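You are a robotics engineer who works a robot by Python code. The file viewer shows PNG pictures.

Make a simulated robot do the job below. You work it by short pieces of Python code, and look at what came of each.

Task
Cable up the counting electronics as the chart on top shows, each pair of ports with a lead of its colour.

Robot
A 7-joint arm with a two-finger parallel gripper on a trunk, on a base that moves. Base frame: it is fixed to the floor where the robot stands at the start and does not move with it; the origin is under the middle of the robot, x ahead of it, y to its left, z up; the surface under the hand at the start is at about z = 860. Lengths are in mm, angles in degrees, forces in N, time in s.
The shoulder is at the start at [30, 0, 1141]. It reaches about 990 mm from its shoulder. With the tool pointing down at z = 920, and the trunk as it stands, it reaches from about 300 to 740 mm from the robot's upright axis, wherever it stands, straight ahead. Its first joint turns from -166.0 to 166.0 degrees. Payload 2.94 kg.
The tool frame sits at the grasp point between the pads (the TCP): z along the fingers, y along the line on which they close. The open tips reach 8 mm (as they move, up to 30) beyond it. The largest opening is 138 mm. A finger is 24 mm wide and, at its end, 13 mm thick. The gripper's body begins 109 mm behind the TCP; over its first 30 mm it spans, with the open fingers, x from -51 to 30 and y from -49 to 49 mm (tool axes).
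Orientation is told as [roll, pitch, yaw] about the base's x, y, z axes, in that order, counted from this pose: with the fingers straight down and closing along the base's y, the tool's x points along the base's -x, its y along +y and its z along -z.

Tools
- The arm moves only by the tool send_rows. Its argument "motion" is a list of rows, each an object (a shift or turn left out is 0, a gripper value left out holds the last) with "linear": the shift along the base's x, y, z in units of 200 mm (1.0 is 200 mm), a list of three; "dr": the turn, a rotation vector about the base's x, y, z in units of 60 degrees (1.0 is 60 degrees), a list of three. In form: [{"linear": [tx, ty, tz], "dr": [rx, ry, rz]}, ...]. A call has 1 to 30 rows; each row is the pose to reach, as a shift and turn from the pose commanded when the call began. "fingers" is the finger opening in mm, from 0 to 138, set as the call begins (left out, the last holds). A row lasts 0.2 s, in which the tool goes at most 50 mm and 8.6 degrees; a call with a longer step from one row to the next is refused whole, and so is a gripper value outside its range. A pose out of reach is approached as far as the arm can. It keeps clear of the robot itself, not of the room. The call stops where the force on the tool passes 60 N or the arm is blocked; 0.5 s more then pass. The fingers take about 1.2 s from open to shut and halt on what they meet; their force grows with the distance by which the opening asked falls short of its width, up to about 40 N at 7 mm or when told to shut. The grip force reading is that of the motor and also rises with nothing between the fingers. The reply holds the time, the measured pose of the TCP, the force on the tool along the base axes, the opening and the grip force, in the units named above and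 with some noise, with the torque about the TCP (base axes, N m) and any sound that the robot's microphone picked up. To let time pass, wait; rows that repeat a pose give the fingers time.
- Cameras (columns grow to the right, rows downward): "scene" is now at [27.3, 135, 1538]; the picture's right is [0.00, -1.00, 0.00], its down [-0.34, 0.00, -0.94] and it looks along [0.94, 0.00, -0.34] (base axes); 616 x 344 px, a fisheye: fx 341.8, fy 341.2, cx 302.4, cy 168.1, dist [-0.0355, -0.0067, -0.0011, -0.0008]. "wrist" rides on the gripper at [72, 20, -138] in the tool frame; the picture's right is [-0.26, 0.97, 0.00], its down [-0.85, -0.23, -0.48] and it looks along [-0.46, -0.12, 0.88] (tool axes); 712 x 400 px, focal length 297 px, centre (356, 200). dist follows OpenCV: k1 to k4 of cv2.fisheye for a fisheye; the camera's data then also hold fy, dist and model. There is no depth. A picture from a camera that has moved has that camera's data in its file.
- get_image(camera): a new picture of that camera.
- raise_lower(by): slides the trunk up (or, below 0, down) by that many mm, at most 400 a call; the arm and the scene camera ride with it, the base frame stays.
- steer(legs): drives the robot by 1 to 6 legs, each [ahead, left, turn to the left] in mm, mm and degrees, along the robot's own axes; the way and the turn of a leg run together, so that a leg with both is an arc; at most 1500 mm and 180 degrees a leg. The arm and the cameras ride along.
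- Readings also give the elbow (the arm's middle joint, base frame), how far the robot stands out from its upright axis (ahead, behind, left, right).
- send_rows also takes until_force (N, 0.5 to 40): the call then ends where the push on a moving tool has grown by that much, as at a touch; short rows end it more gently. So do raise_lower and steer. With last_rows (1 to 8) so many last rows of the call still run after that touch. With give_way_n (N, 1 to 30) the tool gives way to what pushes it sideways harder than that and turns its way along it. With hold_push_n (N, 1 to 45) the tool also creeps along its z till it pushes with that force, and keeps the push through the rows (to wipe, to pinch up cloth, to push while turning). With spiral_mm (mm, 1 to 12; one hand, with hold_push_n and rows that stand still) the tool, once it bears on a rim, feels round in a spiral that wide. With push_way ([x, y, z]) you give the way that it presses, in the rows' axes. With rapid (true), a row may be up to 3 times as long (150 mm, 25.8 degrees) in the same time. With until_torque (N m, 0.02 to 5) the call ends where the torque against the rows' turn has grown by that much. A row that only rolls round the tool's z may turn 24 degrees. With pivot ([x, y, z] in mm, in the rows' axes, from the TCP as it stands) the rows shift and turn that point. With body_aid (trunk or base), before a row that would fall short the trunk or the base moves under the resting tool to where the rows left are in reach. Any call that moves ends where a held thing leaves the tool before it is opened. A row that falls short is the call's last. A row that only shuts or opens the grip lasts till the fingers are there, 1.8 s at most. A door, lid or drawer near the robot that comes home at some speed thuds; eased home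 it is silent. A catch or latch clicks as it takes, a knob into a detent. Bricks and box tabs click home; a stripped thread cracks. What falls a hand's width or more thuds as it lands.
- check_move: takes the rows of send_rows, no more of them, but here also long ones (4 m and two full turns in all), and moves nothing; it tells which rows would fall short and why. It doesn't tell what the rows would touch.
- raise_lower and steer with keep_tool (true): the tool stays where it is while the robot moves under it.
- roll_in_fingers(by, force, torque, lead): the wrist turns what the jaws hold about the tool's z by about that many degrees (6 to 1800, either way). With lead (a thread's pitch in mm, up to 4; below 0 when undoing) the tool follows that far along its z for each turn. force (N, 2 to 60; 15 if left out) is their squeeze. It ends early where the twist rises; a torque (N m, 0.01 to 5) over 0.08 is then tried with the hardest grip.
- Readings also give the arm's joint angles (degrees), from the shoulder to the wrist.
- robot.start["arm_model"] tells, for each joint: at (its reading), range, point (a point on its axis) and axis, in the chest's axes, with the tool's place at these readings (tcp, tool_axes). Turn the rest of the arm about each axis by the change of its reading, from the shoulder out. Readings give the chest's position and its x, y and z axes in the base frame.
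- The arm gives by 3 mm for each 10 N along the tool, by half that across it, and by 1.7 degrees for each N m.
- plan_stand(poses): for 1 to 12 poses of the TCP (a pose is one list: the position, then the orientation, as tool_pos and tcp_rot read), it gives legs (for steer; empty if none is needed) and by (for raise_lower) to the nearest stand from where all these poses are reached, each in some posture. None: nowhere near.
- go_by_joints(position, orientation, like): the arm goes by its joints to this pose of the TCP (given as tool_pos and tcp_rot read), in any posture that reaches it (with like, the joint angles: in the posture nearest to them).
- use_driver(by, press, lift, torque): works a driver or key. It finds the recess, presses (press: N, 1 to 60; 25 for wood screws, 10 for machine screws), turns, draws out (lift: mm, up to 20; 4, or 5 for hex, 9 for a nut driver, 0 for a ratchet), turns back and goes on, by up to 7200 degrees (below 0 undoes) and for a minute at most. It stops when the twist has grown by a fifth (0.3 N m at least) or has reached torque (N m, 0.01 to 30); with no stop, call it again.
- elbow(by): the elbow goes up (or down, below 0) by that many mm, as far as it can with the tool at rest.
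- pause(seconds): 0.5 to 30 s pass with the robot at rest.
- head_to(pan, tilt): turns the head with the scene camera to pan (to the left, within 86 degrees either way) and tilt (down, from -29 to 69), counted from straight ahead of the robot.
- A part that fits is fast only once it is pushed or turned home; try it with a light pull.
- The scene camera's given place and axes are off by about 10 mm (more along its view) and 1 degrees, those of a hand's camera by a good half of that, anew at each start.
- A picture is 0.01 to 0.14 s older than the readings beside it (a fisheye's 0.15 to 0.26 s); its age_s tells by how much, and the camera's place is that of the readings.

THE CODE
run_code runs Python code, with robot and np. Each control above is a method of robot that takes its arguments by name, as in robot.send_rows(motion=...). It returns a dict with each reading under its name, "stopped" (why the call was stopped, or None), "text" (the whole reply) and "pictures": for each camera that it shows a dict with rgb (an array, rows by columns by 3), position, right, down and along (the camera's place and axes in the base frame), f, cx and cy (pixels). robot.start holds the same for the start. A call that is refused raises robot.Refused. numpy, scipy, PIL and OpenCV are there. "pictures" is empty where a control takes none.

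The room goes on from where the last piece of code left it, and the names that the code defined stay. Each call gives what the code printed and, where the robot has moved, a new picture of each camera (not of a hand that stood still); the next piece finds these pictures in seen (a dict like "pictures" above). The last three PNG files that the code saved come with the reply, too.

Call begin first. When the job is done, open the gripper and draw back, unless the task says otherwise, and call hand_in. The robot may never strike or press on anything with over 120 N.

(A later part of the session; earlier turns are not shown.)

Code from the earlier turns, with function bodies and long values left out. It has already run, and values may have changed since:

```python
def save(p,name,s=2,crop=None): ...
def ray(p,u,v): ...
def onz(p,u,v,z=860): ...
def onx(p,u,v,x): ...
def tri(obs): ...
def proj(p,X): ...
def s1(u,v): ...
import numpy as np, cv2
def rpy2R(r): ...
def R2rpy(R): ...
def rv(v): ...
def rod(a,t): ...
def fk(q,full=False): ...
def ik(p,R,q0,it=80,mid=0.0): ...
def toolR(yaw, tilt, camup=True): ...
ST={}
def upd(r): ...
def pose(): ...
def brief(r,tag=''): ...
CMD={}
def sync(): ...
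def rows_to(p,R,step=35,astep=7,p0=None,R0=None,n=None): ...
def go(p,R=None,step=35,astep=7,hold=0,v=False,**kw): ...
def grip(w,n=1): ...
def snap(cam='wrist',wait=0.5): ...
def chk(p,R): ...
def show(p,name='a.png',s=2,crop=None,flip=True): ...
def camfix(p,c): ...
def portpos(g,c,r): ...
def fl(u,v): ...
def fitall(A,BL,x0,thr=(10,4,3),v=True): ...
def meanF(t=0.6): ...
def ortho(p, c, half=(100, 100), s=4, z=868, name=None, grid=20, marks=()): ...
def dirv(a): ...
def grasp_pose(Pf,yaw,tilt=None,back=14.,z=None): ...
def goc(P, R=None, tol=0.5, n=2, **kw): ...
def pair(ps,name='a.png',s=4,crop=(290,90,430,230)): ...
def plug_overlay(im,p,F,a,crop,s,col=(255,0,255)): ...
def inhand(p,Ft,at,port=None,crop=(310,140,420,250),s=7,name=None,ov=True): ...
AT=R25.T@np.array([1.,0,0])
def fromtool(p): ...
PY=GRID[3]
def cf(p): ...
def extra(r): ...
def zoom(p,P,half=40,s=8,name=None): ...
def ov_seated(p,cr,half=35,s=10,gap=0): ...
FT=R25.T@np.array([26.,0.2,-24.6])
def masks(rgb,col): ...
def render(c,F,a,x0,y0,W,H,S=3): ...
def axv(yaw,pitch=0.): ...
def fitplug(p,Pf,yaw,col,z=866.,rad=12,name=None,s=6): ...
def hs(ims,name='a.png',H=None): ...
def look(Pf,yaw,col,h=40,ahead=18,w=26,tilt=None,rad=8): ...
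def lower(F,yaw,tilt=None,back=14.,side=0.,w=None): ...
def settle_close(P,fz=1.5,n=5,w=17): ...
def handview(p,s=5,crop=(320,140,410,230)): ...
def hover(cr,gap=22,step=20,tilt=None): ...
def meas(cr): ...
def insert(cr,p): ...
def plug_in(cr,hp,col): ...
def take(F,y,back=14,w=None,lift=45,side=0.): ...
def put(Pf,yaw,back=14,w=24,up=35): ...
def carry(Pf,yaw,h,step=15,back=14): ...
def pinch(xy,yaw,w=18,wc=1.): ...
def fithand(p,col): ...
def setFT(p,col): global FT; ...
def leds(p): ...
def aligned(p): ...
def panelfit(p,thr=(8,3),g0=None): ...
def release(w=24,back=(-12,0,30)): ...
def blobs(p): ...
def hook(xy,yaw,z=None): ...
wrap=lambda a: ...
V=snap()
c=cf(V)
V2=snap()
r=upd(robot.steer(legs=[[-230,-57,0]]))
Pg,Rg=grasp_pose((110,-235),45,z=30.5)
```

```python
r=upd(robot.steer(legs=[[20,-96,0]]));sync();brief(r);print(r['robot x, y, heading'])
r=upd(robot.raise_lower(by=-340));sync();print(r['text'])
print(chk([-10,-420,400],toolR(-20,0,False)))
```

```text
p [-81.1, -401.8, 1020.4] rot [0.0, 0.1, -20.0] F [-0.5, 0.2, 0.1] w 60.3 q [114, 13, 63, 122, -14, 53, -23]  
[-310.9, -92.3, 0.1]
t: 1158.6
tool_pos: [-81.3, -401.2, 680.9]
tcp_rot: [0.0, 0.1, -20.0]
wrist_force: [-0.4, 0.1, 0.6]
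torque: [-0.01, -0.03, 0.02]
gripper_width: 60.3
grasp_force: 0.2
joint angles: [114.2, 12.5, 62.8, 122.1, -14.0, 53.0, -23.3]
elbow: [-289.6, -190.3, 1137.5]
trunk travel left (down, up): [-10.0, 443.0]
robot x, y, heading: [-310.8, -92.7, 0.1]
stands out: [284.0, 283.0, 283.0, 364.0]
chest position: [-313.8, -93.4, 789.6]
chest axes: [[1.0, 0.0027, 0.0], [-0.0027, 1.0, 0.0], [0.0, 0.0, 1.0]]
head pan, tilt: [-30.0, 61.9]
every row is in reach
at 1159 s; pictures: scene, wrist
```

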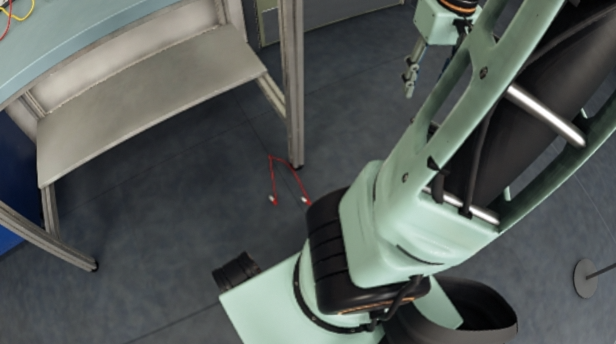

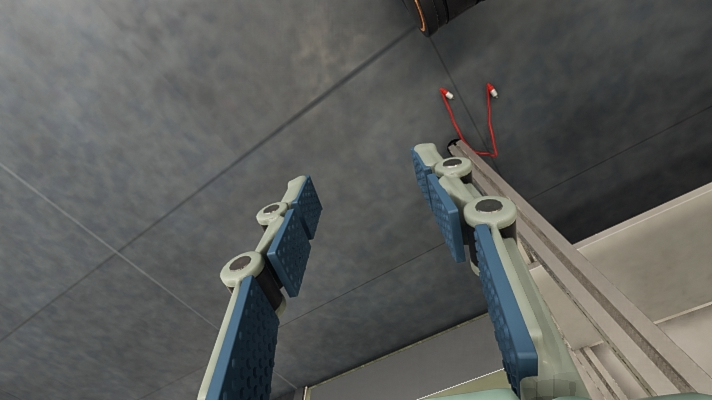

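```python
r=go([-10,-420,400],toolR(-20,0,False),v=True,step=25);print(r['elbow'])
print(chk([30,-390,200],toolR(-10,0,False)))
r=go([30,-390,200],toolR(-10,0,False),v=True,step=20);print(r['elbow'])
print(chk([90,-260,130],toolR(20,0,False)))
V=snap();c=cf(V)
ortho(V,(150,-230),(120,130),3,name='a.png',z=6)
```

```text
p [-11.7, -422.6, 398.3] rot [0.0, 0.2, -20.0] F [0.2, 0.5, -0.4] w 60.3 q [72, 54, 26, 114, -54, 25, 16]  ["joints allow a turn about the tool's z of: [260.0, -200.0]"]
[-173.5, -384.5, 976.0]
every row is in reach
 p [29.0, -389.7, 199.9] rot [0.1, 0.4, -10.0] F [-0.3, 1.4, -0.5] w 60.3 q [54, 81, 12, 94, -66, 13, 23]  ["joints allow a turn about the tool's z of: [270.0, -200.0]"]
[-66.5, -381.3, 810.8]
every row is in reach
at 1164 s; pictures: scene, wrist, a.png
```

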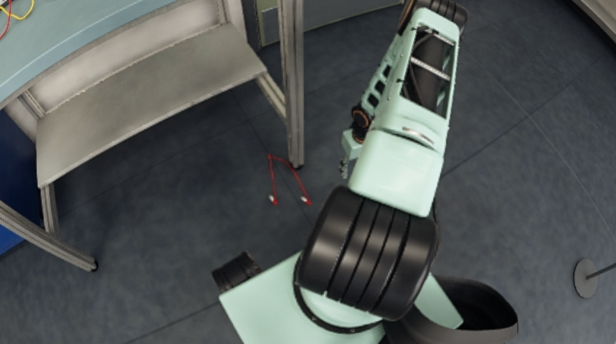

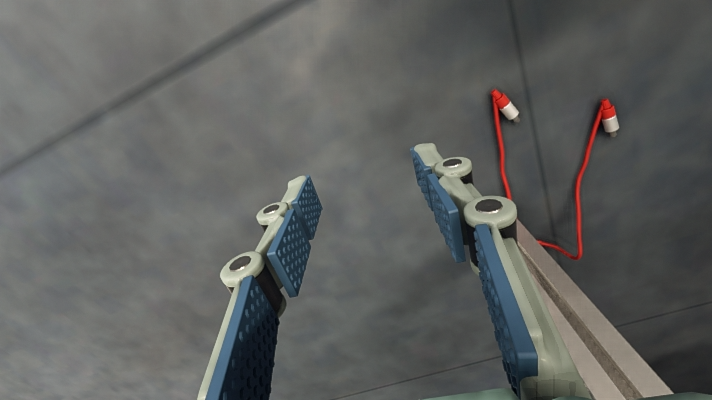

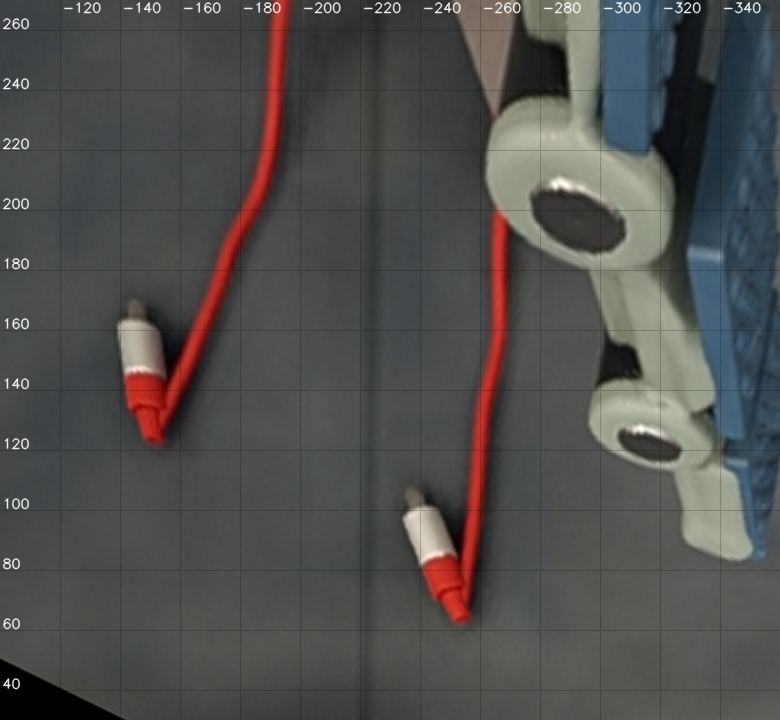

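```python
grip(44)
r=go([95,-255,100],toolR(14,0,False),v=True,step=15);print(r['elbow'])
V=snap()
F,y,q,im=fitplug(V,(98,-240),22,'r',z=6.,rad=8);print(F,y,q)
hs([im,ortho(V,(100,-245),(60,60),4,z=6,grid=10)],H=480)
print(chk([85,-249,27],toolR(14,0,False)))
```

```text
p [94.2, -255.4, 99.7] rot [0.0, 0.2, 13.8] F [0.3, -1.0, 0.1] w 43.8 q [32, 97, 9, 80, -72, 10, 26]  ["joints allow a turn about the tool's z of: [270.0, -200.0]"]
[19.8, -271.1, 716.1]
[  98.06 -241.46    6.  ] 21.45188538935662 0.9
every row is in reach
at 1169 s; pictures: scene, wrist, a.png
```

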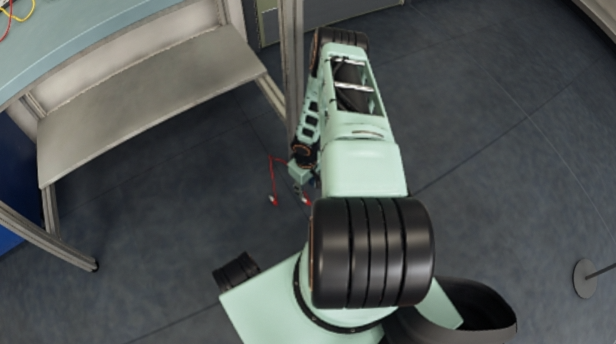

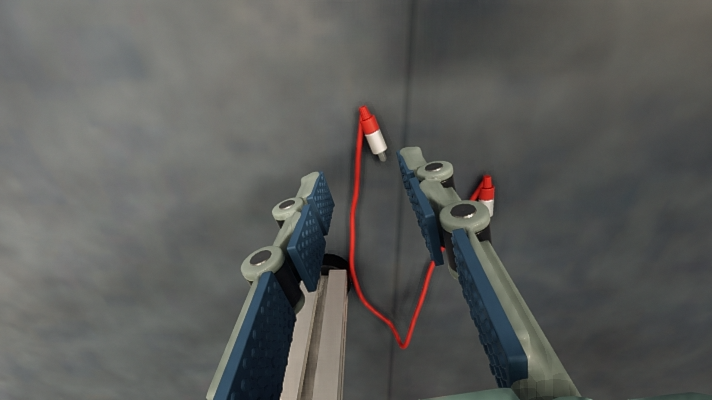

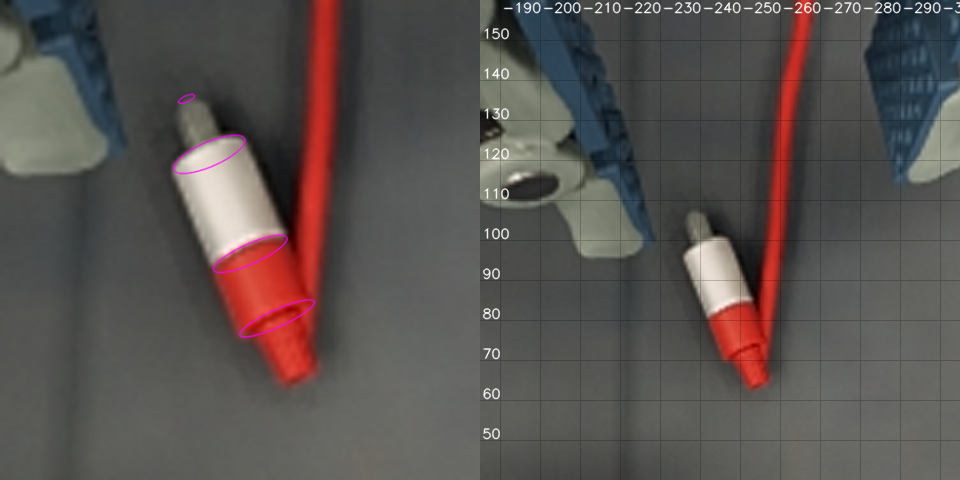

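```python
grip(36)
R=toolR(16,0,False)
r=goc([85,-249,48],R,n=1,tol=1,step=10);assert not r['bad']
r=upd(robot.send_rows(motion=rows_to([85,-249,23],R,step=3),until_force=2.5));p,RR=pose();CMD['p']=np.r_[85,-249,p[2]];brief(r)
for k in range(6):
    go(CMD['p']+[0,0,-1.0]);Fz=meanF(0.5)
    if Fz[2]>1.5:break
print(ST['tool_pos'],Fz)
grip(0);print(ST['gripper_width'],ST['grasp_force'],meanF())
h0=snap(wait=0)
r=go(CMD['p']+[-5,0,60],step=8,v=True)
h1=snap()
pair([h0,h1],s=4)
```

```text
p [87.4, -248.0, 29.8] rot [0.3, 0.1, 16.2] F [1.3, -1.1, 1.5] w 36.1 q [35, 110, 14, 65, -71, 14, 15] stopped in row 8: the force on the tool changed by as much as was asked; the commanded pose now lies on the row's line, as far along as the tool got ["joints allow a turn about the tool's z of: [270.0, -190.0]", "stopped in row 8: the force on the tool changed by as much as was asked; the commanded pose now lies on the row's line, as far along as the tool got"]
[  87.3 -247.9   29.7] [0.7 0.2 3.2]
13.2 39.6 [0.19 0.23 0.18]
 p [82.7, -247.2, 90.9] rot [0.0, 0.0, 16.3] F [1.1, -0.1, 0.1] w 13.2 q [27, 98, 4, 80, -71, 5, 27]  ["joints allow a turn about the tool's z of: [280.0, -200.0]"]
at 1184 s; pictures: scene, wrist, a.png
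```

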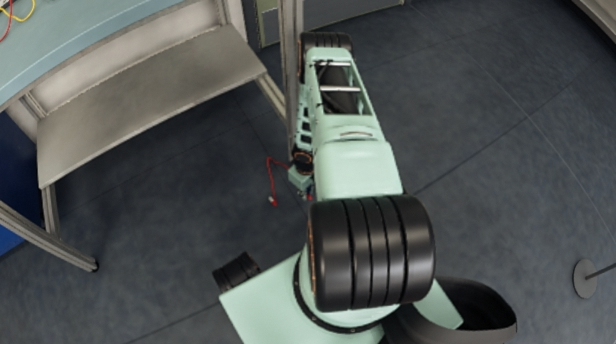

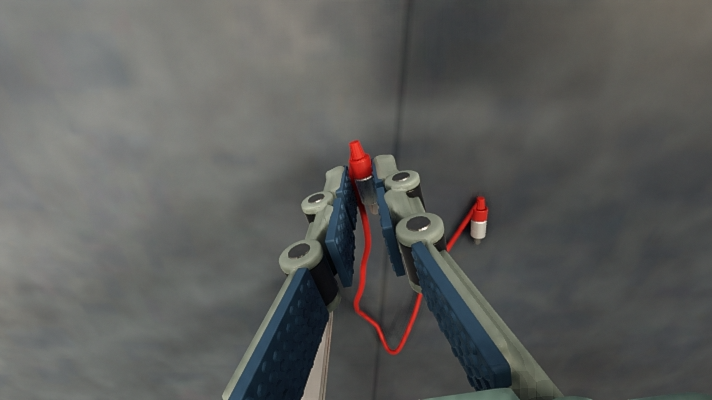

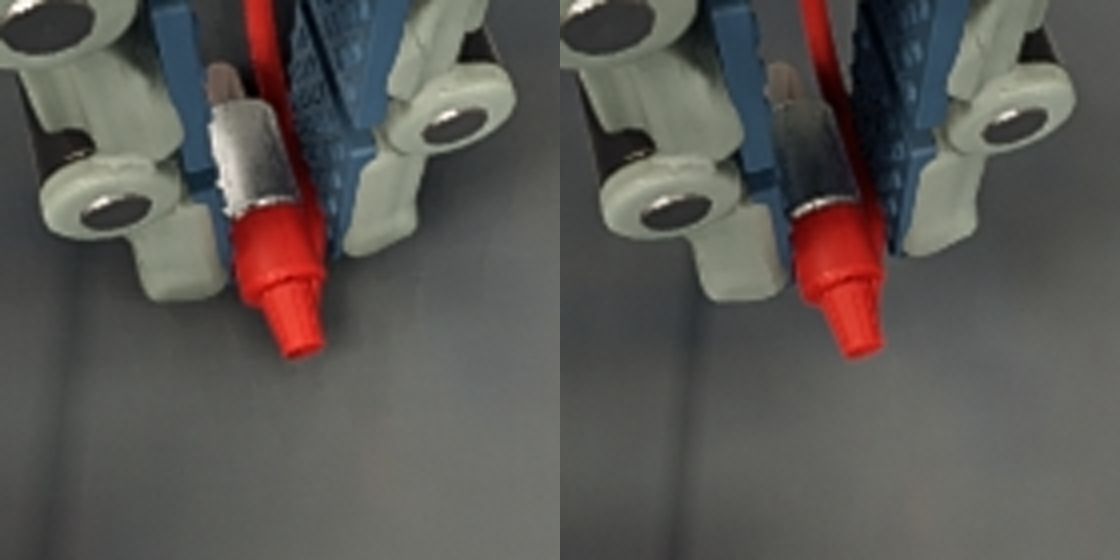

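```python
for Pw,yw in (([95,-280,250],10),([50,-350,420],0),([-20,-400,600],-15)):
    r=go(Pw,toolR(yw,0,False),v=True,step=12);print(r['elbow']);assert not r['bad']
r=upd(robot.raise_lower(by=350));sync();brief(r);print(r['trunk travel left (down, up)'])
robot.head_to(pan=-30,tilt=50)
robot.pause(seconds=1)
```

```text
p [96.4, -280.0, 251.7] rot [-0.1, 0.0, 10.2] F [0.0, 0.7, -1.0] w 13.2 q [37, 74, 12, 102, -67, 13, 23]  ["joints allow a turn about the tool's z of: [270.0, -200.0]"]
[-0.2, -300.3, 862.3]
 p [50.9, -349.0, 418.8] rot [0.1, -0.3, 0.4] F [0.2, 0.2, -1.0] w 13.2 q [61, 51, 27, 116, -53, 26, 7]  ["joints allow a turn about the tool's z of: [270.0, -190.0]"]
[-123.5, -342.9, 994.0]
 p [-17.4, -398.7, 599.7] rot [0.1, 0.3, -14.7] F [0.1, -1.0, 0.1] w 13.2 q [89, 28, 47, 120, -29, 45, -9]  ["joints allow a turn about the tool's z of: [260.0, -190.0]"]
[-254.9, -281.7, 1101.9]
 p [-16.8, -397.7, 948.9] rot [0.1, 0.3, -14.7] F [0.4, 0.7, -0.8] w 13.2 q [89, 28, 48, 120, -29, 45, -8]  
[-364.0, 89.0]
at 1205 s; pictures: scene, wrist
```

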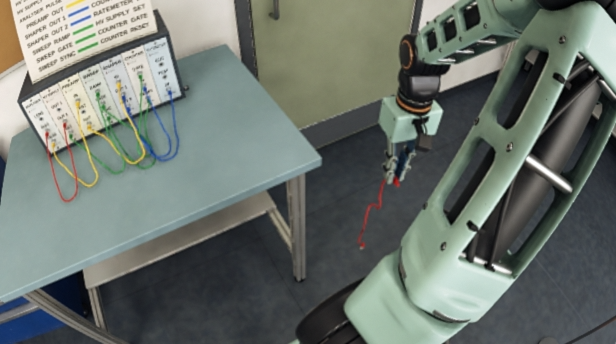

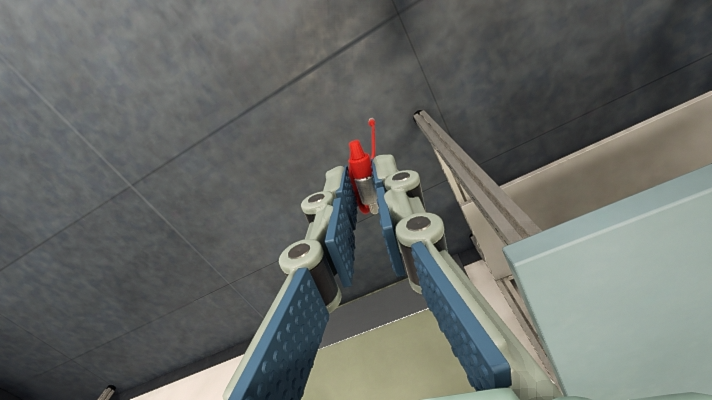

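```python
print(chk([60,-300,1410],toolR(-15,35,False)))
r=go([20,-380,1200],toolR(-15,15,False),v=True,step=12);assert not r['bad']
r=go([60,-300,1415],toolR(-15,35,False),v=True,step=12);assert not r['bad']
robot.head_to(pan=-25,tilt=30)
robot.pause(seconds=1.5)
```

```text
every row is in reach
 p [18.3, -381.2, 1201.2] rot [0.2, -15.5, -15.1] F [0.2, -0.2, 0.0] w 13.2 q [116, -10, 59, 107, 20, 67, -47]  ["joints allow a turn about the tool's z of: [250.0, -130.0]"]
 p [58.1, -302.0, 1415.9] rot [0.0, -35.2, -15.1] F [0.1, -0.2, 0.3] w 13.2 q [106, -25, 37, 89, 42, 88, -47]  ["joints allow a turn about the tool's z of: [230.0, -20.0]"]
at 1221 s; pictures: scene, wrist
```

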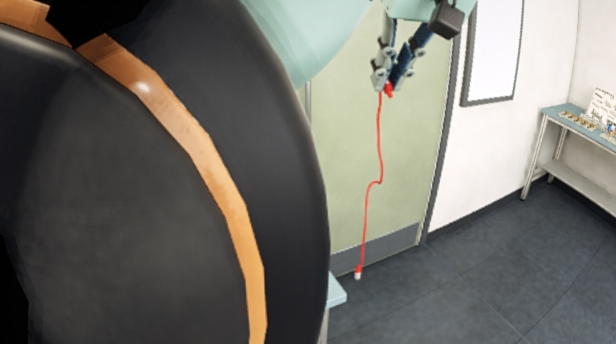

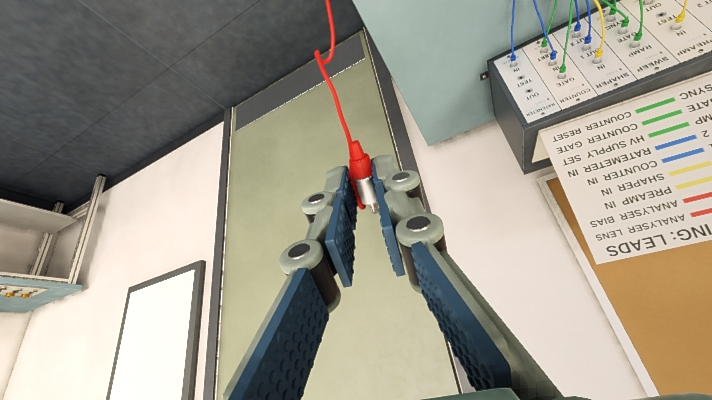

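```python
S=snap('scene');p,RR=pose();tip=p+RR[:,2]*29
o,d=ray(S,358,280);t=((tip[:2]-o[:2])@d[:2])/(d[:2]@d[:2]);print(tip,o+d*t,ST['elbow'],S['position'])
```

```text
[  74.08 -306.32 1391.87] [  75.66 -304.36  982.91] [-228.3   22.2 1484.8] [-300.    -2.  1523.5]
at 1225 s; pictures: scene, wrist
```

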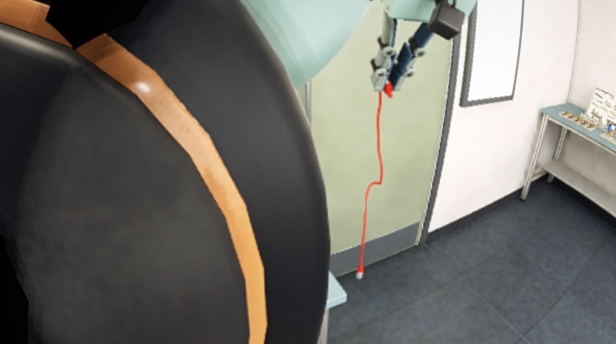

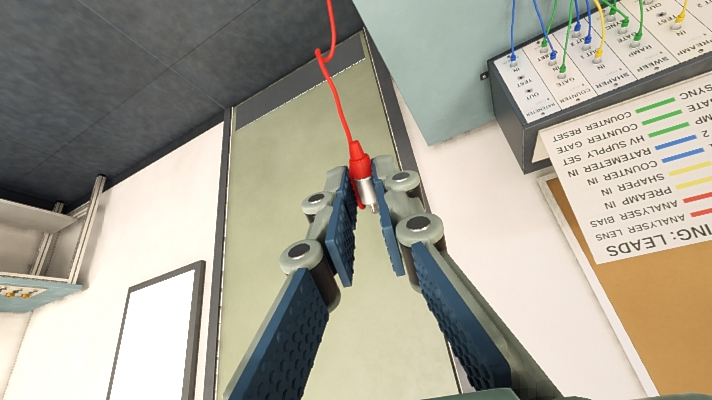

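```python
ch=ST['chest position'];Rn=toolR(-15,30,False);Pn=np.array([100,-300,1370.])
qq,e=ik(Pn-ch,Rn,[105,25,70,95,-30,80,0]);print(qq,e,fk(qq,True)[2][3]+ch)
try:
    r=upd(robot.go_by_joints(position=Pn.tolist(),orientation=R2rpy(Rn).tolist(),like=qq.tolist()));brief(r);print(r['elbow']);sync()
except robot.Refused as ex: print(ex)
robot.head_to(pan=-10,tilt=40)
robot.pause(seconds=2)
```

```text
[141.79  21.04 130.88  89.51 -17.29  74.08   2.02] 0.020401748936058554 [-352.23 -180.97 1488.68]
 p [101.3, -300.3, 1369.7] rot [-0.1, -30.1, -14.9] F [-0.4, -0.5, -1.0] w 13.2 q [138, 23, 129, 89, -20, 75, 4]  
[-355.6, -191.9, 1485.8]
at 1235 s; pictures: scene, wrist
```

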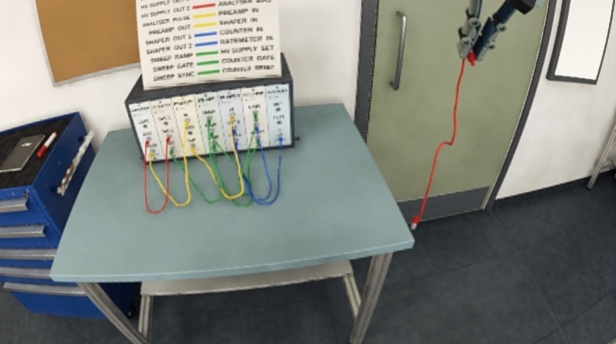

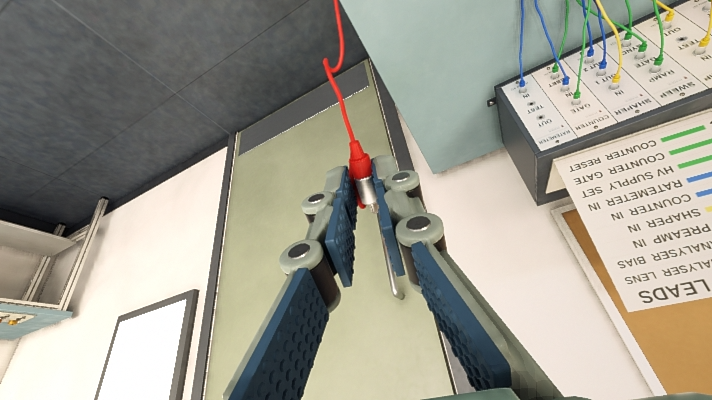

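```python
go(CMD['p']+[0,0,25],step=8)
r=upd(robot.steer(legs=[[0,240,0],[185,0,0]]));sync();brief(r);print(r['robot x, y, heading'])
robot.head_to(pan=10,tilt=45)
print(chk([380,480,1385],toolR(30,30,False)))
r=go([300,200,1395],toolR(10,30,False),v=True,step=10);print(r['elbow']);assert not r['bad']
r=go([380,480,1385],toolR(30,30,False),v=True,step=10);print(r['elbow'])
robot.pause(seconds=3)
```

```text
p [282.7, -60.0, 1394.1] rot [-0.1, -30.1, -15.0] F [0.5, 0.7, -0.8] w 13.2 q [136, 21, 128, 84, -20, 79, 3]  
[-126.1, 149.8, -0.0]
every row is in reach
 p [300.5, 198.6, 1394.2] rot [-0.2, -29.9, 10.1] F [1.3, 0.4, -1.0] w 13.2 q [109, 23, 141, 89, -25, 81, 18]  ["joints allow a turn about the tool's z of: [160.0, -220.0]"]
[-117.2, 30.8, 1486.1]
 p [381.4, 478.6, 1384.9] rot [0.2, -30.0, 29.8] F [0.5, -0.6, -1.0] w 13.2 q [4, 24, 68, 58, -35, 83, 22]  ["joints allow a turn about the tool's z of: [160.0, -200.0]"]
[65.8, 165.8, 1465.8]
at 1262 s; pictures: scene, wrist
```

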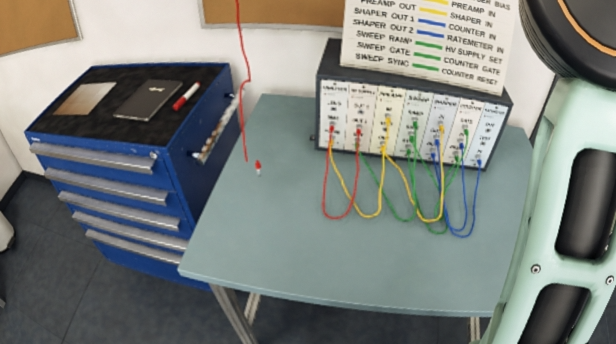

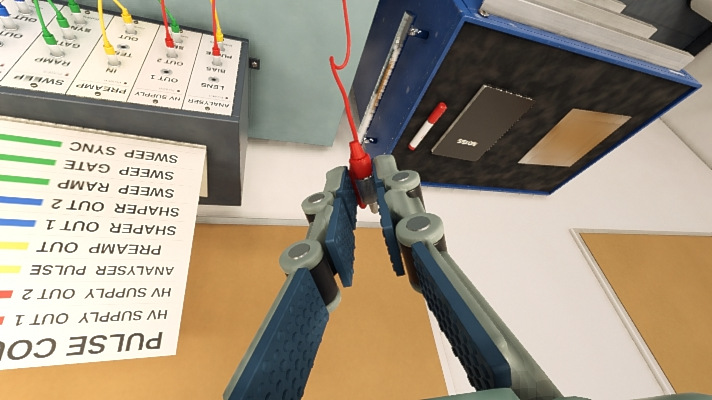

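```python
robot.pause(seconds=8)
ims=[]
for k in range(4):
    S=snap('scene',0.5);ims.append(cv2.resize(S['rgb'][70:220,200:300],None,fx=3,fy=3,interpolation=cv2.INTER_CUBIC))
hs(ims)
```

```text
at 1277 s; pictures: scene, wrist, a.png
```

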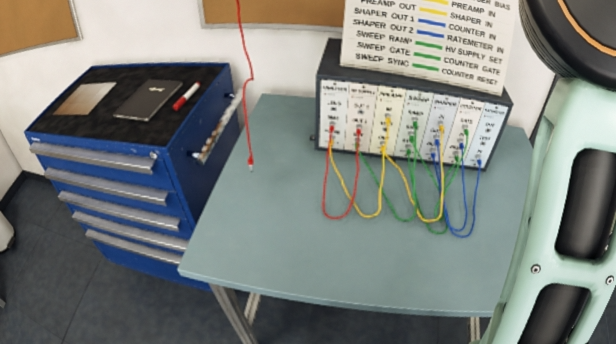

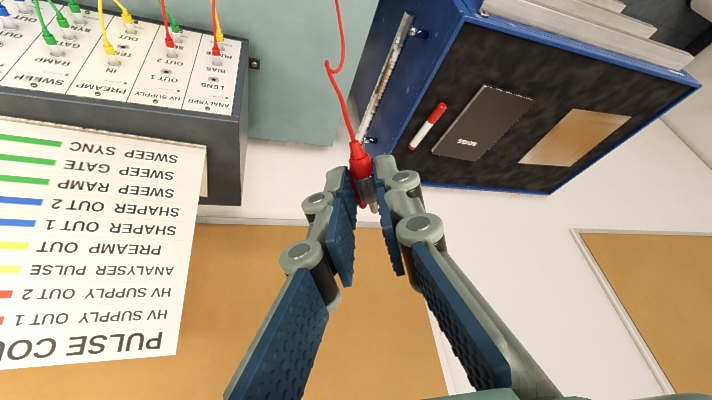

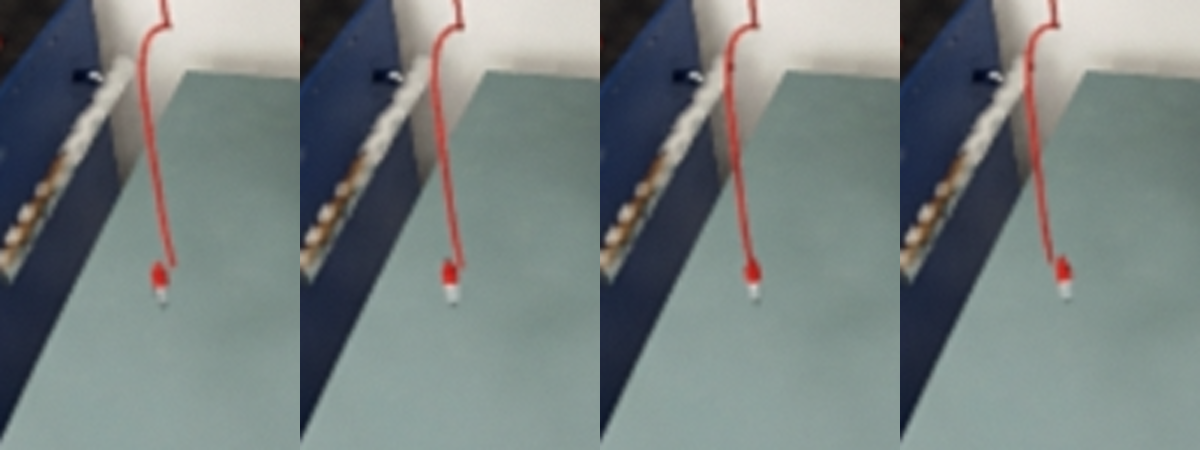

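```python
r=go([285,40,1390],toolR(20,30,False),v=True,step=8);assert not r['bad']
robot.head_to(pan=0,tilt=50)
robot.pause(seconds=10)
for Pw,yw,t in (([283,70,1335],25,28),([283,150,1280],30,22),([288,260,1170],35,15),([305,360,1040],42,8)):
    r=go(Pw,toolR(yw,t,False),step=10,astep=4);assert not r['bad']
brief(r)
robot.pause(seconds=1)
```

```text
p [285.7, 39.1, 1389.3] rot [0.4, -29.8, 20.3] F [-0.2, 0.2, -1.3] w 13.2 q [103, 42, 131, 85, -34, 90, -2]  ["joints allow a turn about the tool's z of: [210.0, -190.0]"]
 p [305.3, 358.8, 1040.1] rot [0.1, -7.9, 42.2] F [0.3, 0.3, 0.6] w 13.2 q [31, 30, 72, 112, -36, 54, 15]  ["joints allow a turn about the tool's z of: [180.0, -210.0]"]
at 1318 s; pictures: scene, wrist
```

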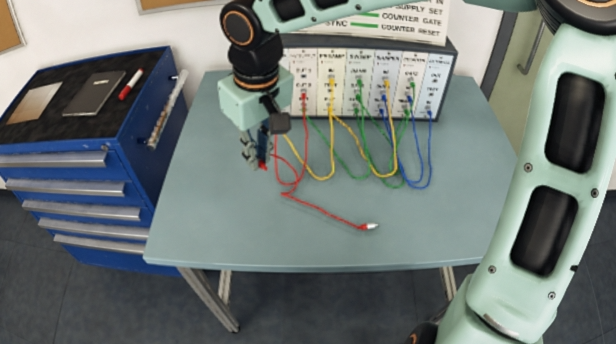

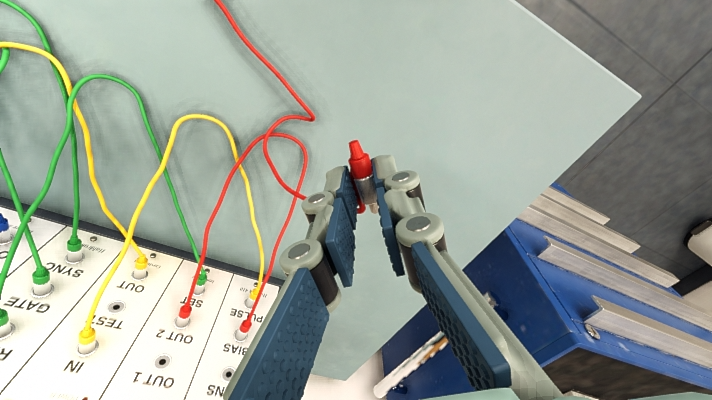

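```python
r=go([350,470,960],toolR(45,0,False),step=8,astep=4);assert not r['bad']
r=go([410,510,905],toolR(45,0,False),step=8,astep=4);assert not r['bad']
r=go([405,490,900],step=6,hold=1)
r=upd(robot.send_rows(motion=rows_to([405,490,886],CMD['R'],step=2),until_force=2.5));sync();brief(r)
h0=snap()
grip(18);h1=snap()
grip(30);h2=snap()
pair([h0,h1,h2],s=3,crop=(290,100,430,260))
```

```text
p [405.7, 489.1, 887.7] rot [0.2, 0.2, 44.9] F [0.6, 0.0, 0.7] w 12.5 q [-7, 63, 50, 73, -49, 65, 16] stopped in row 7: the force on the tool changed by as much as was asked; the commanded pose now lies on the row's line, as far along as the tool got ["joints allow a turn about the tool's z of: [210.0, -190.0]", "stopped in row 7: the force on the tool changed by as much as was asked; the commanded pose now lies on the row's line, as far along as the tool got"]
at 1334 s; pictures: scene, wrist, a.png
```

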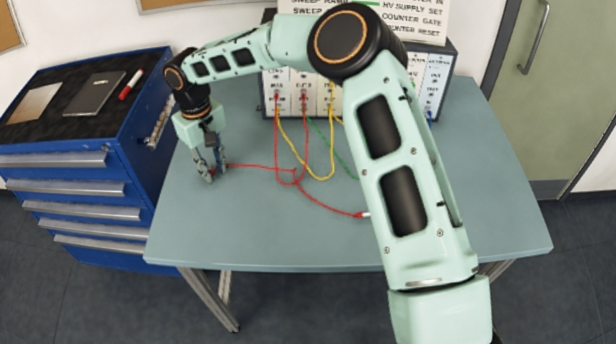

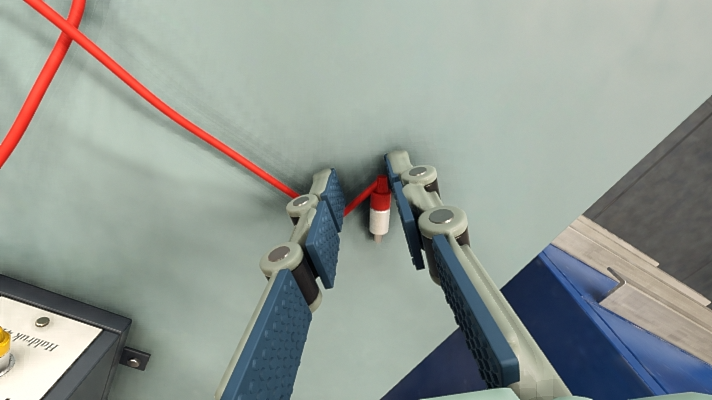

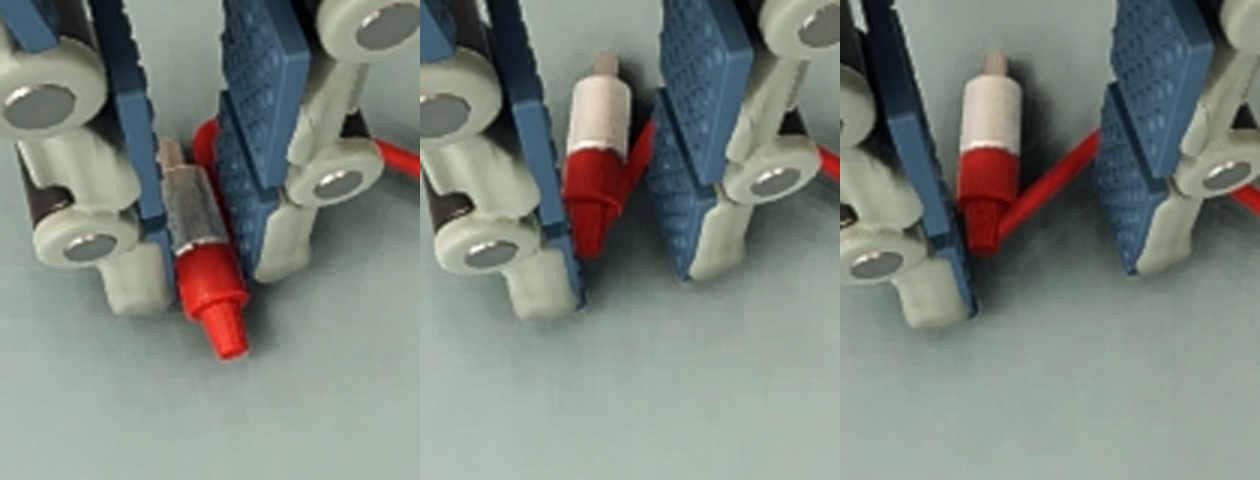

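```python
go(CMD['p']+[0,0,1])
go(CMD['p']-dirv(45)*25+dirv(135)*3,step=3,hold=1)
go(CMD['p']+[0,0,60],step=8)
go([410,490,960],toolR(45,15,False))
V=snap()
ortho(V,(410,460),(80,110),3,name='a.png',z=866)
```

```text
at 1340 s; pictures: scene, wrist, a.png
```

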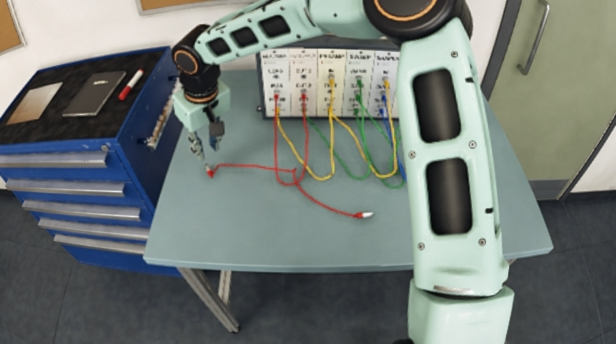

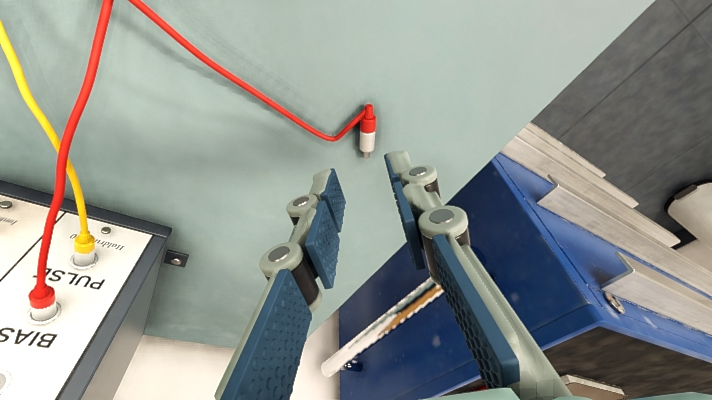

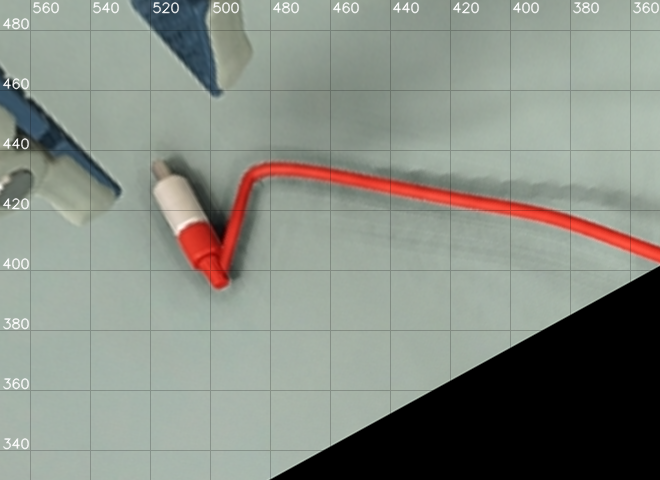

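```python
F,y,q,im,p=look((428,513),28,'r',w=19,rad=4);assert q>0.65
P=lower(F,y,back=2,side=2)
assert ST['tool_pos'][2]-P[2]<3.2
go(CMD['p']+[0,0,-0.8]);grip(0);print(ST['gripper_width'],meanF())
h0=snap(wait=0)
assert 10.5<ST['gripper_width']<13.5
go(CMD['p']+[0,0,20],step=6)
carry((425,545),65,25,step=8,back=2)
carry((405,570),95,20,step=8,back=2)
h1=snap()
hs([im,inhand(h0,FT,AT,crop=(300,100,430,230),s=3,ov=False),inhand(h1,FT,AT,crop=(300,100,430,230),s=3,ov=False)],H=390)
```

```text
plug [427.52 513.64 866.  ] 28.7 0.87
touch dz 3.5 dxy [ 0.15 -0.55] True
Traceback (most recent call last):
  File "code123", line 4, in <module>
    assert ST['tool_pos'][2]-P[2]<3.2
           ^^^^^^^^^^^^^^^^^^^^^^^^^^
AssertionError
at 1345 s; pictures: scene, wrist
```

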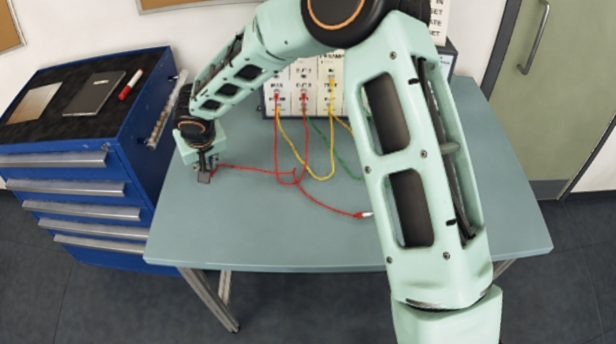

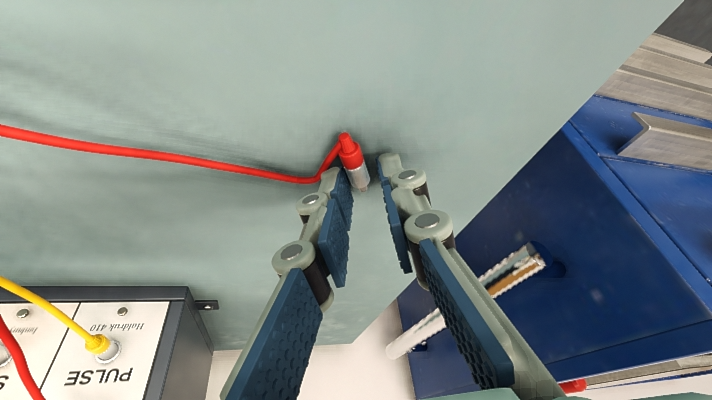

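```python
h0=settle_close(P,n=6,w=None)
assert ST['tool_pos'][2]-P[2]<2.2 and 10.5<ST['gripper_width']<13.5
go(CMD['p']+[0,0,20],step=6)
carry((425,545),65,25,step=8,back=2)
carry((405,570),95,20,step=8,back=2)
h1=snap()
hs([inhand(h0,FT,AT,crop=(300,100,430,230),s=3,ov=False),inhand(h1,FT,AT,crop=(300,100,430,230),s=3,ov=False)],H=390)
```

```text
closed dz 2.2 F [0.07 0.17 0.01] w 12.3
Traceback (most recent call last):
  File "code124", line 3, in <module>
    assert ST['tool_pos'][2]-P[2]<2.2 and 10.5<ST['gripper_width']<13.5
           ^^^^^^^^^^^^^^^^^^^^^^^^^^^^^^^^^^^^^^^^^^^^^^^^^^^^^^^^^^^^
AssertionError
at 1347 s; pictures: scene, wrist
```

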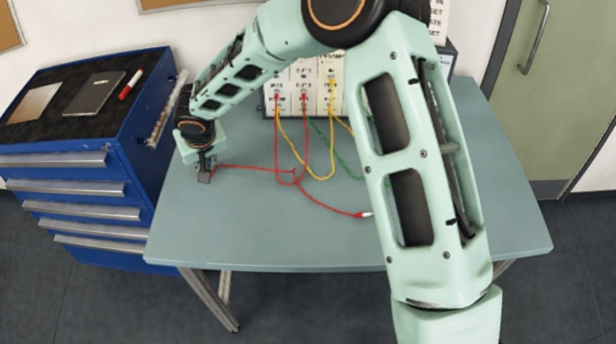

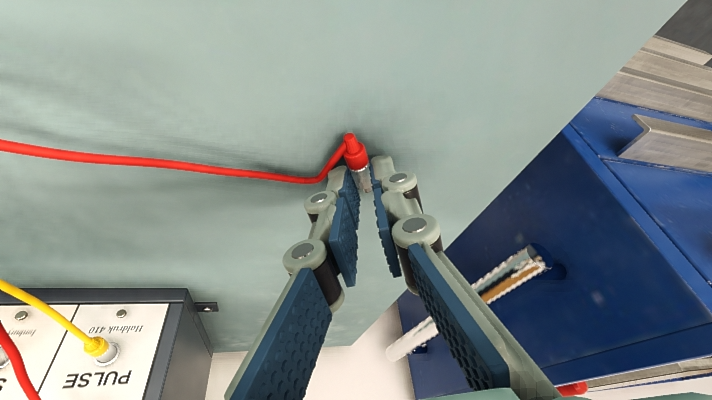

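```python
h0=settle_close(P,n=5,w=15)
assert ST['tool_pos'][2]-P[2]<2.5 and 10.5<ST['gripper_width']<13.5
go(CMD['p']+[0,0,12],step=6)
carry((425,545),65,14,step=8,back=2)
carry((405,570),95,12,step=8,back=2)
h1=snap()
hs([inhand(h0,FT,AT,crop=(300,100,430,230),s=3,ov=False),inhand(h1,FT,AT,crop=(300,100,430,230),s=3,ov=False)],H=390)
```

```text
closed dz 1.0 F [0.69 0.19 2.36] w 12.2
at 1357 s; pictures: scene, wrist, a.png
```

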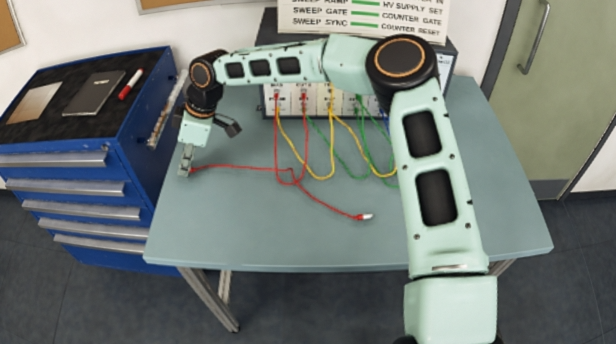

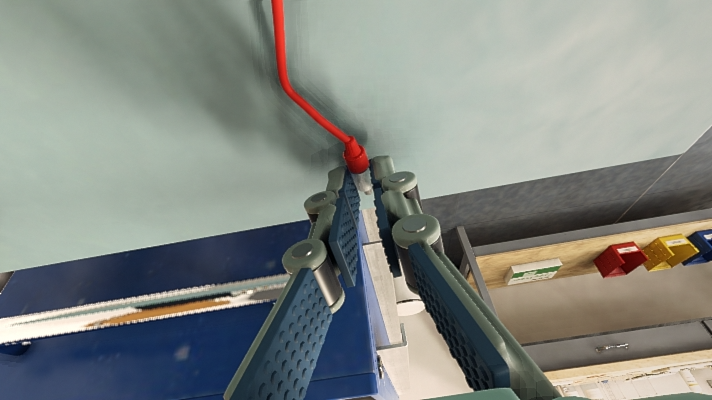

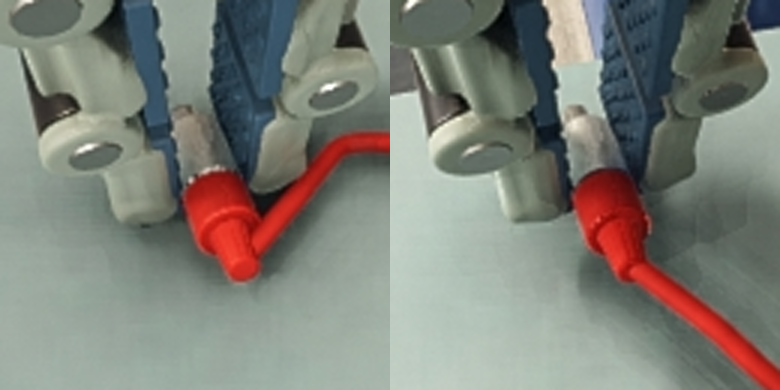

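```python
P1,R1=grasp_pose((405,570),95,back=2)
go(P1+[0,0,2],step=3,hold=2)
grip(16);ha=snap()
P2,_=grasp_pose((405,570),95,back=13.5)
go(P2+[0,0,2],step=2,hold=2)
Hh=settle_close(P2,n=6,w=None);setFT(Hh,'r')
hs([inhand(ha,FT,AT,crop=(300,100,430,230),s=3,ov=False),handview(Hh)],H=390)
```

```text
closed dz -0.2 F [-1.52 -0.08  2.44] w 12.0
in-hand dx -0.5
at 1364 s; pictures: scene, wrist, a.png
```

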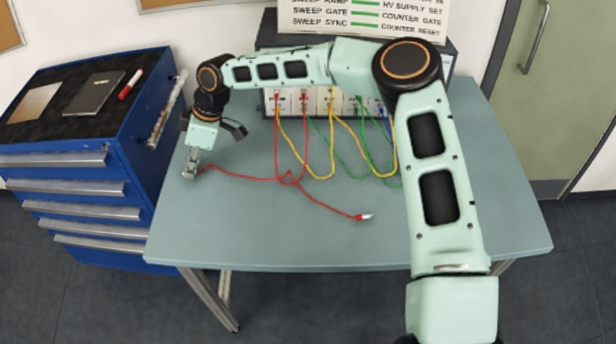

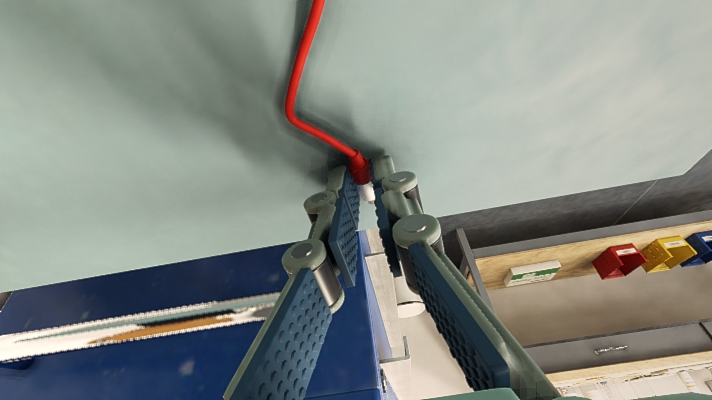

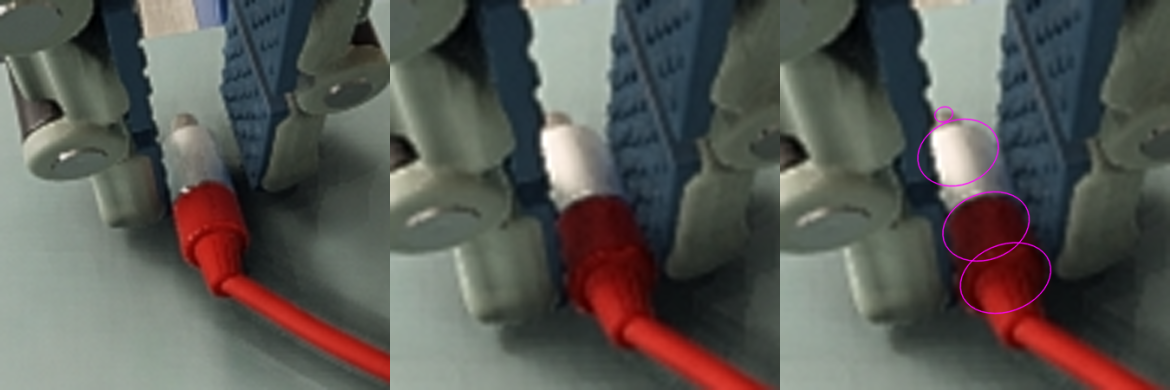

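```python
go(CMD['p']+[0,0,40],step=10)
for Pw,yw in (([410,480,1000],60),([450,400,1055],20),([495,347,1055],PY)):
    r=go(Pw,toolR(yw,25,False),step=10,astep=5);assert not r['bad']
V=snap();pf=panelfit(V,thr=(20,6,3));print(pf['n'],pf['rms'],pf['x'],ST['joint angles'])
hp=hover((0,0),gap=30,step=10);print(fithand(hp,'r')+1.5)
hs([handview(hp)],H=300)
```

```text
3 0.03392448635533369 [ 0.47  0.31 -0.29 -0.05  0.04  0.04] [  8.8  35.2  45.1  91.8 -50.4  48.2  57.2]
gap 29.9 lat -0.9 up 0.6 n 5 rms 0.05 F [ 0.2 -0.7 -0.1] w 12.3
-0.5
at 1375 s; pictures: scene, wrist, a.png
```

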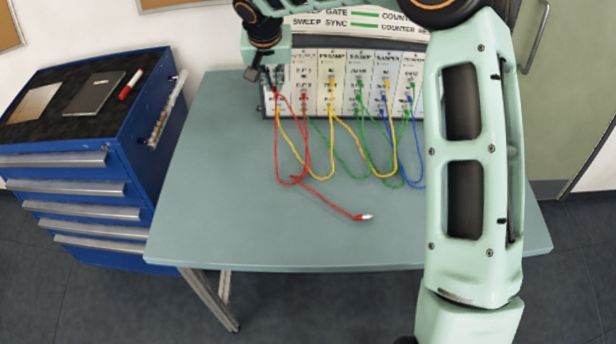

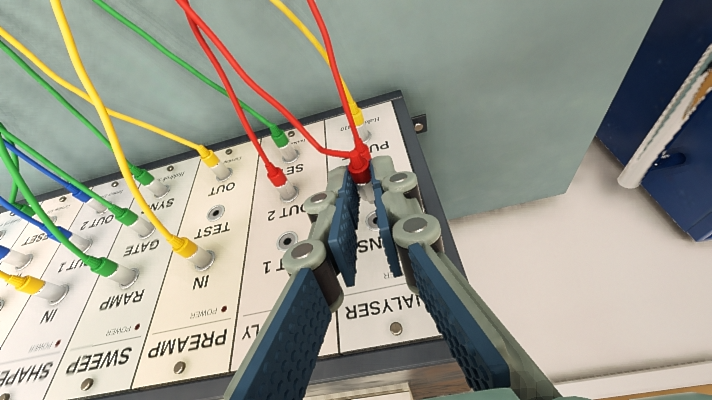

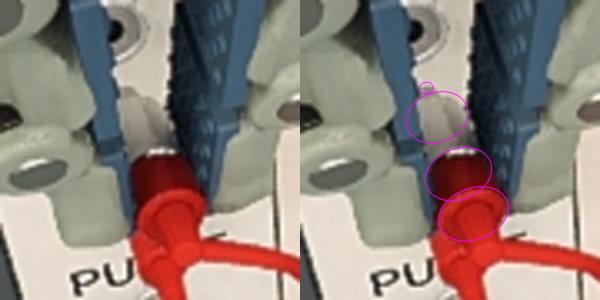

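```python
hp=hover((0,0),gap=22,step=5)
z=plug_in((0,0),hp,'r')
go([470,340,1090]);go([380,250,1060],toolR(-20,10,False));grip(40)
V0=snap()
r=go([300,140,965],toolR(-70,15,False),v=True)
V=snap()
hs([z,ortho(V,(290,130),(60,80),3,z=866)],H=400)
show(V0,'b.png',1.5)
```

```text
gap 21.6 lat -1.1 up 0.7 n 5 rms 0.04 F [ 0.2 -0.1 -0.7] w 12.3
gap 14.4 lat 0.0 up -0.5 n 5 rms 0.05 F [ 0.6  0.  -0.8] w 11.4
  d -9.0 gap 9.0 push 0.7 side -0.5 -0.1 
  d -6.0 gap 7.2 push 3.1 side -2.8 -1.8 
  d -4.0 gap 6.8 push 4.3 side -1.2 -1.9 
  d -2.0 gap 5.2 push 6.7 side -2.1 -0.6 
  d 0.0 gap 4.9 push 8.3 side -2.0 -0.6 
  d 2.0 gap 2.5 push 8.0 side -2.4 -0.3 
  d 4.0 gap -0.5 push 8.3 side -2.1 0.1 ['heard: snap']
  d 6.0 gap -0.6 push 11.1 side -2.8 -0.3 
  d 8.0 gap -0.9 push 16.4 side -3.5 0.5 
  d 10.0 gap -1.4 push 20.2 side -4.2 0.7 
gap -0.1 lat 0.1 up 0.1 n 3 rms 0.04 F [-20.9  -3.6   0.8] w 12.0
relaxed [-7.44 -2.11  2.68]
 p [297.9, 141.5, 964.4] rot [-0.1, -15.0, -70.0] F [-0.3, 0.1, 0.0] w 39.9 q [18, 19, 30, 125, -37, 43, 110]  ["joints allow a turn about the tool's z of: [70.0, -310.0]"]
at 1399 s; pictures: scene, wrist, a.png, b.png
```

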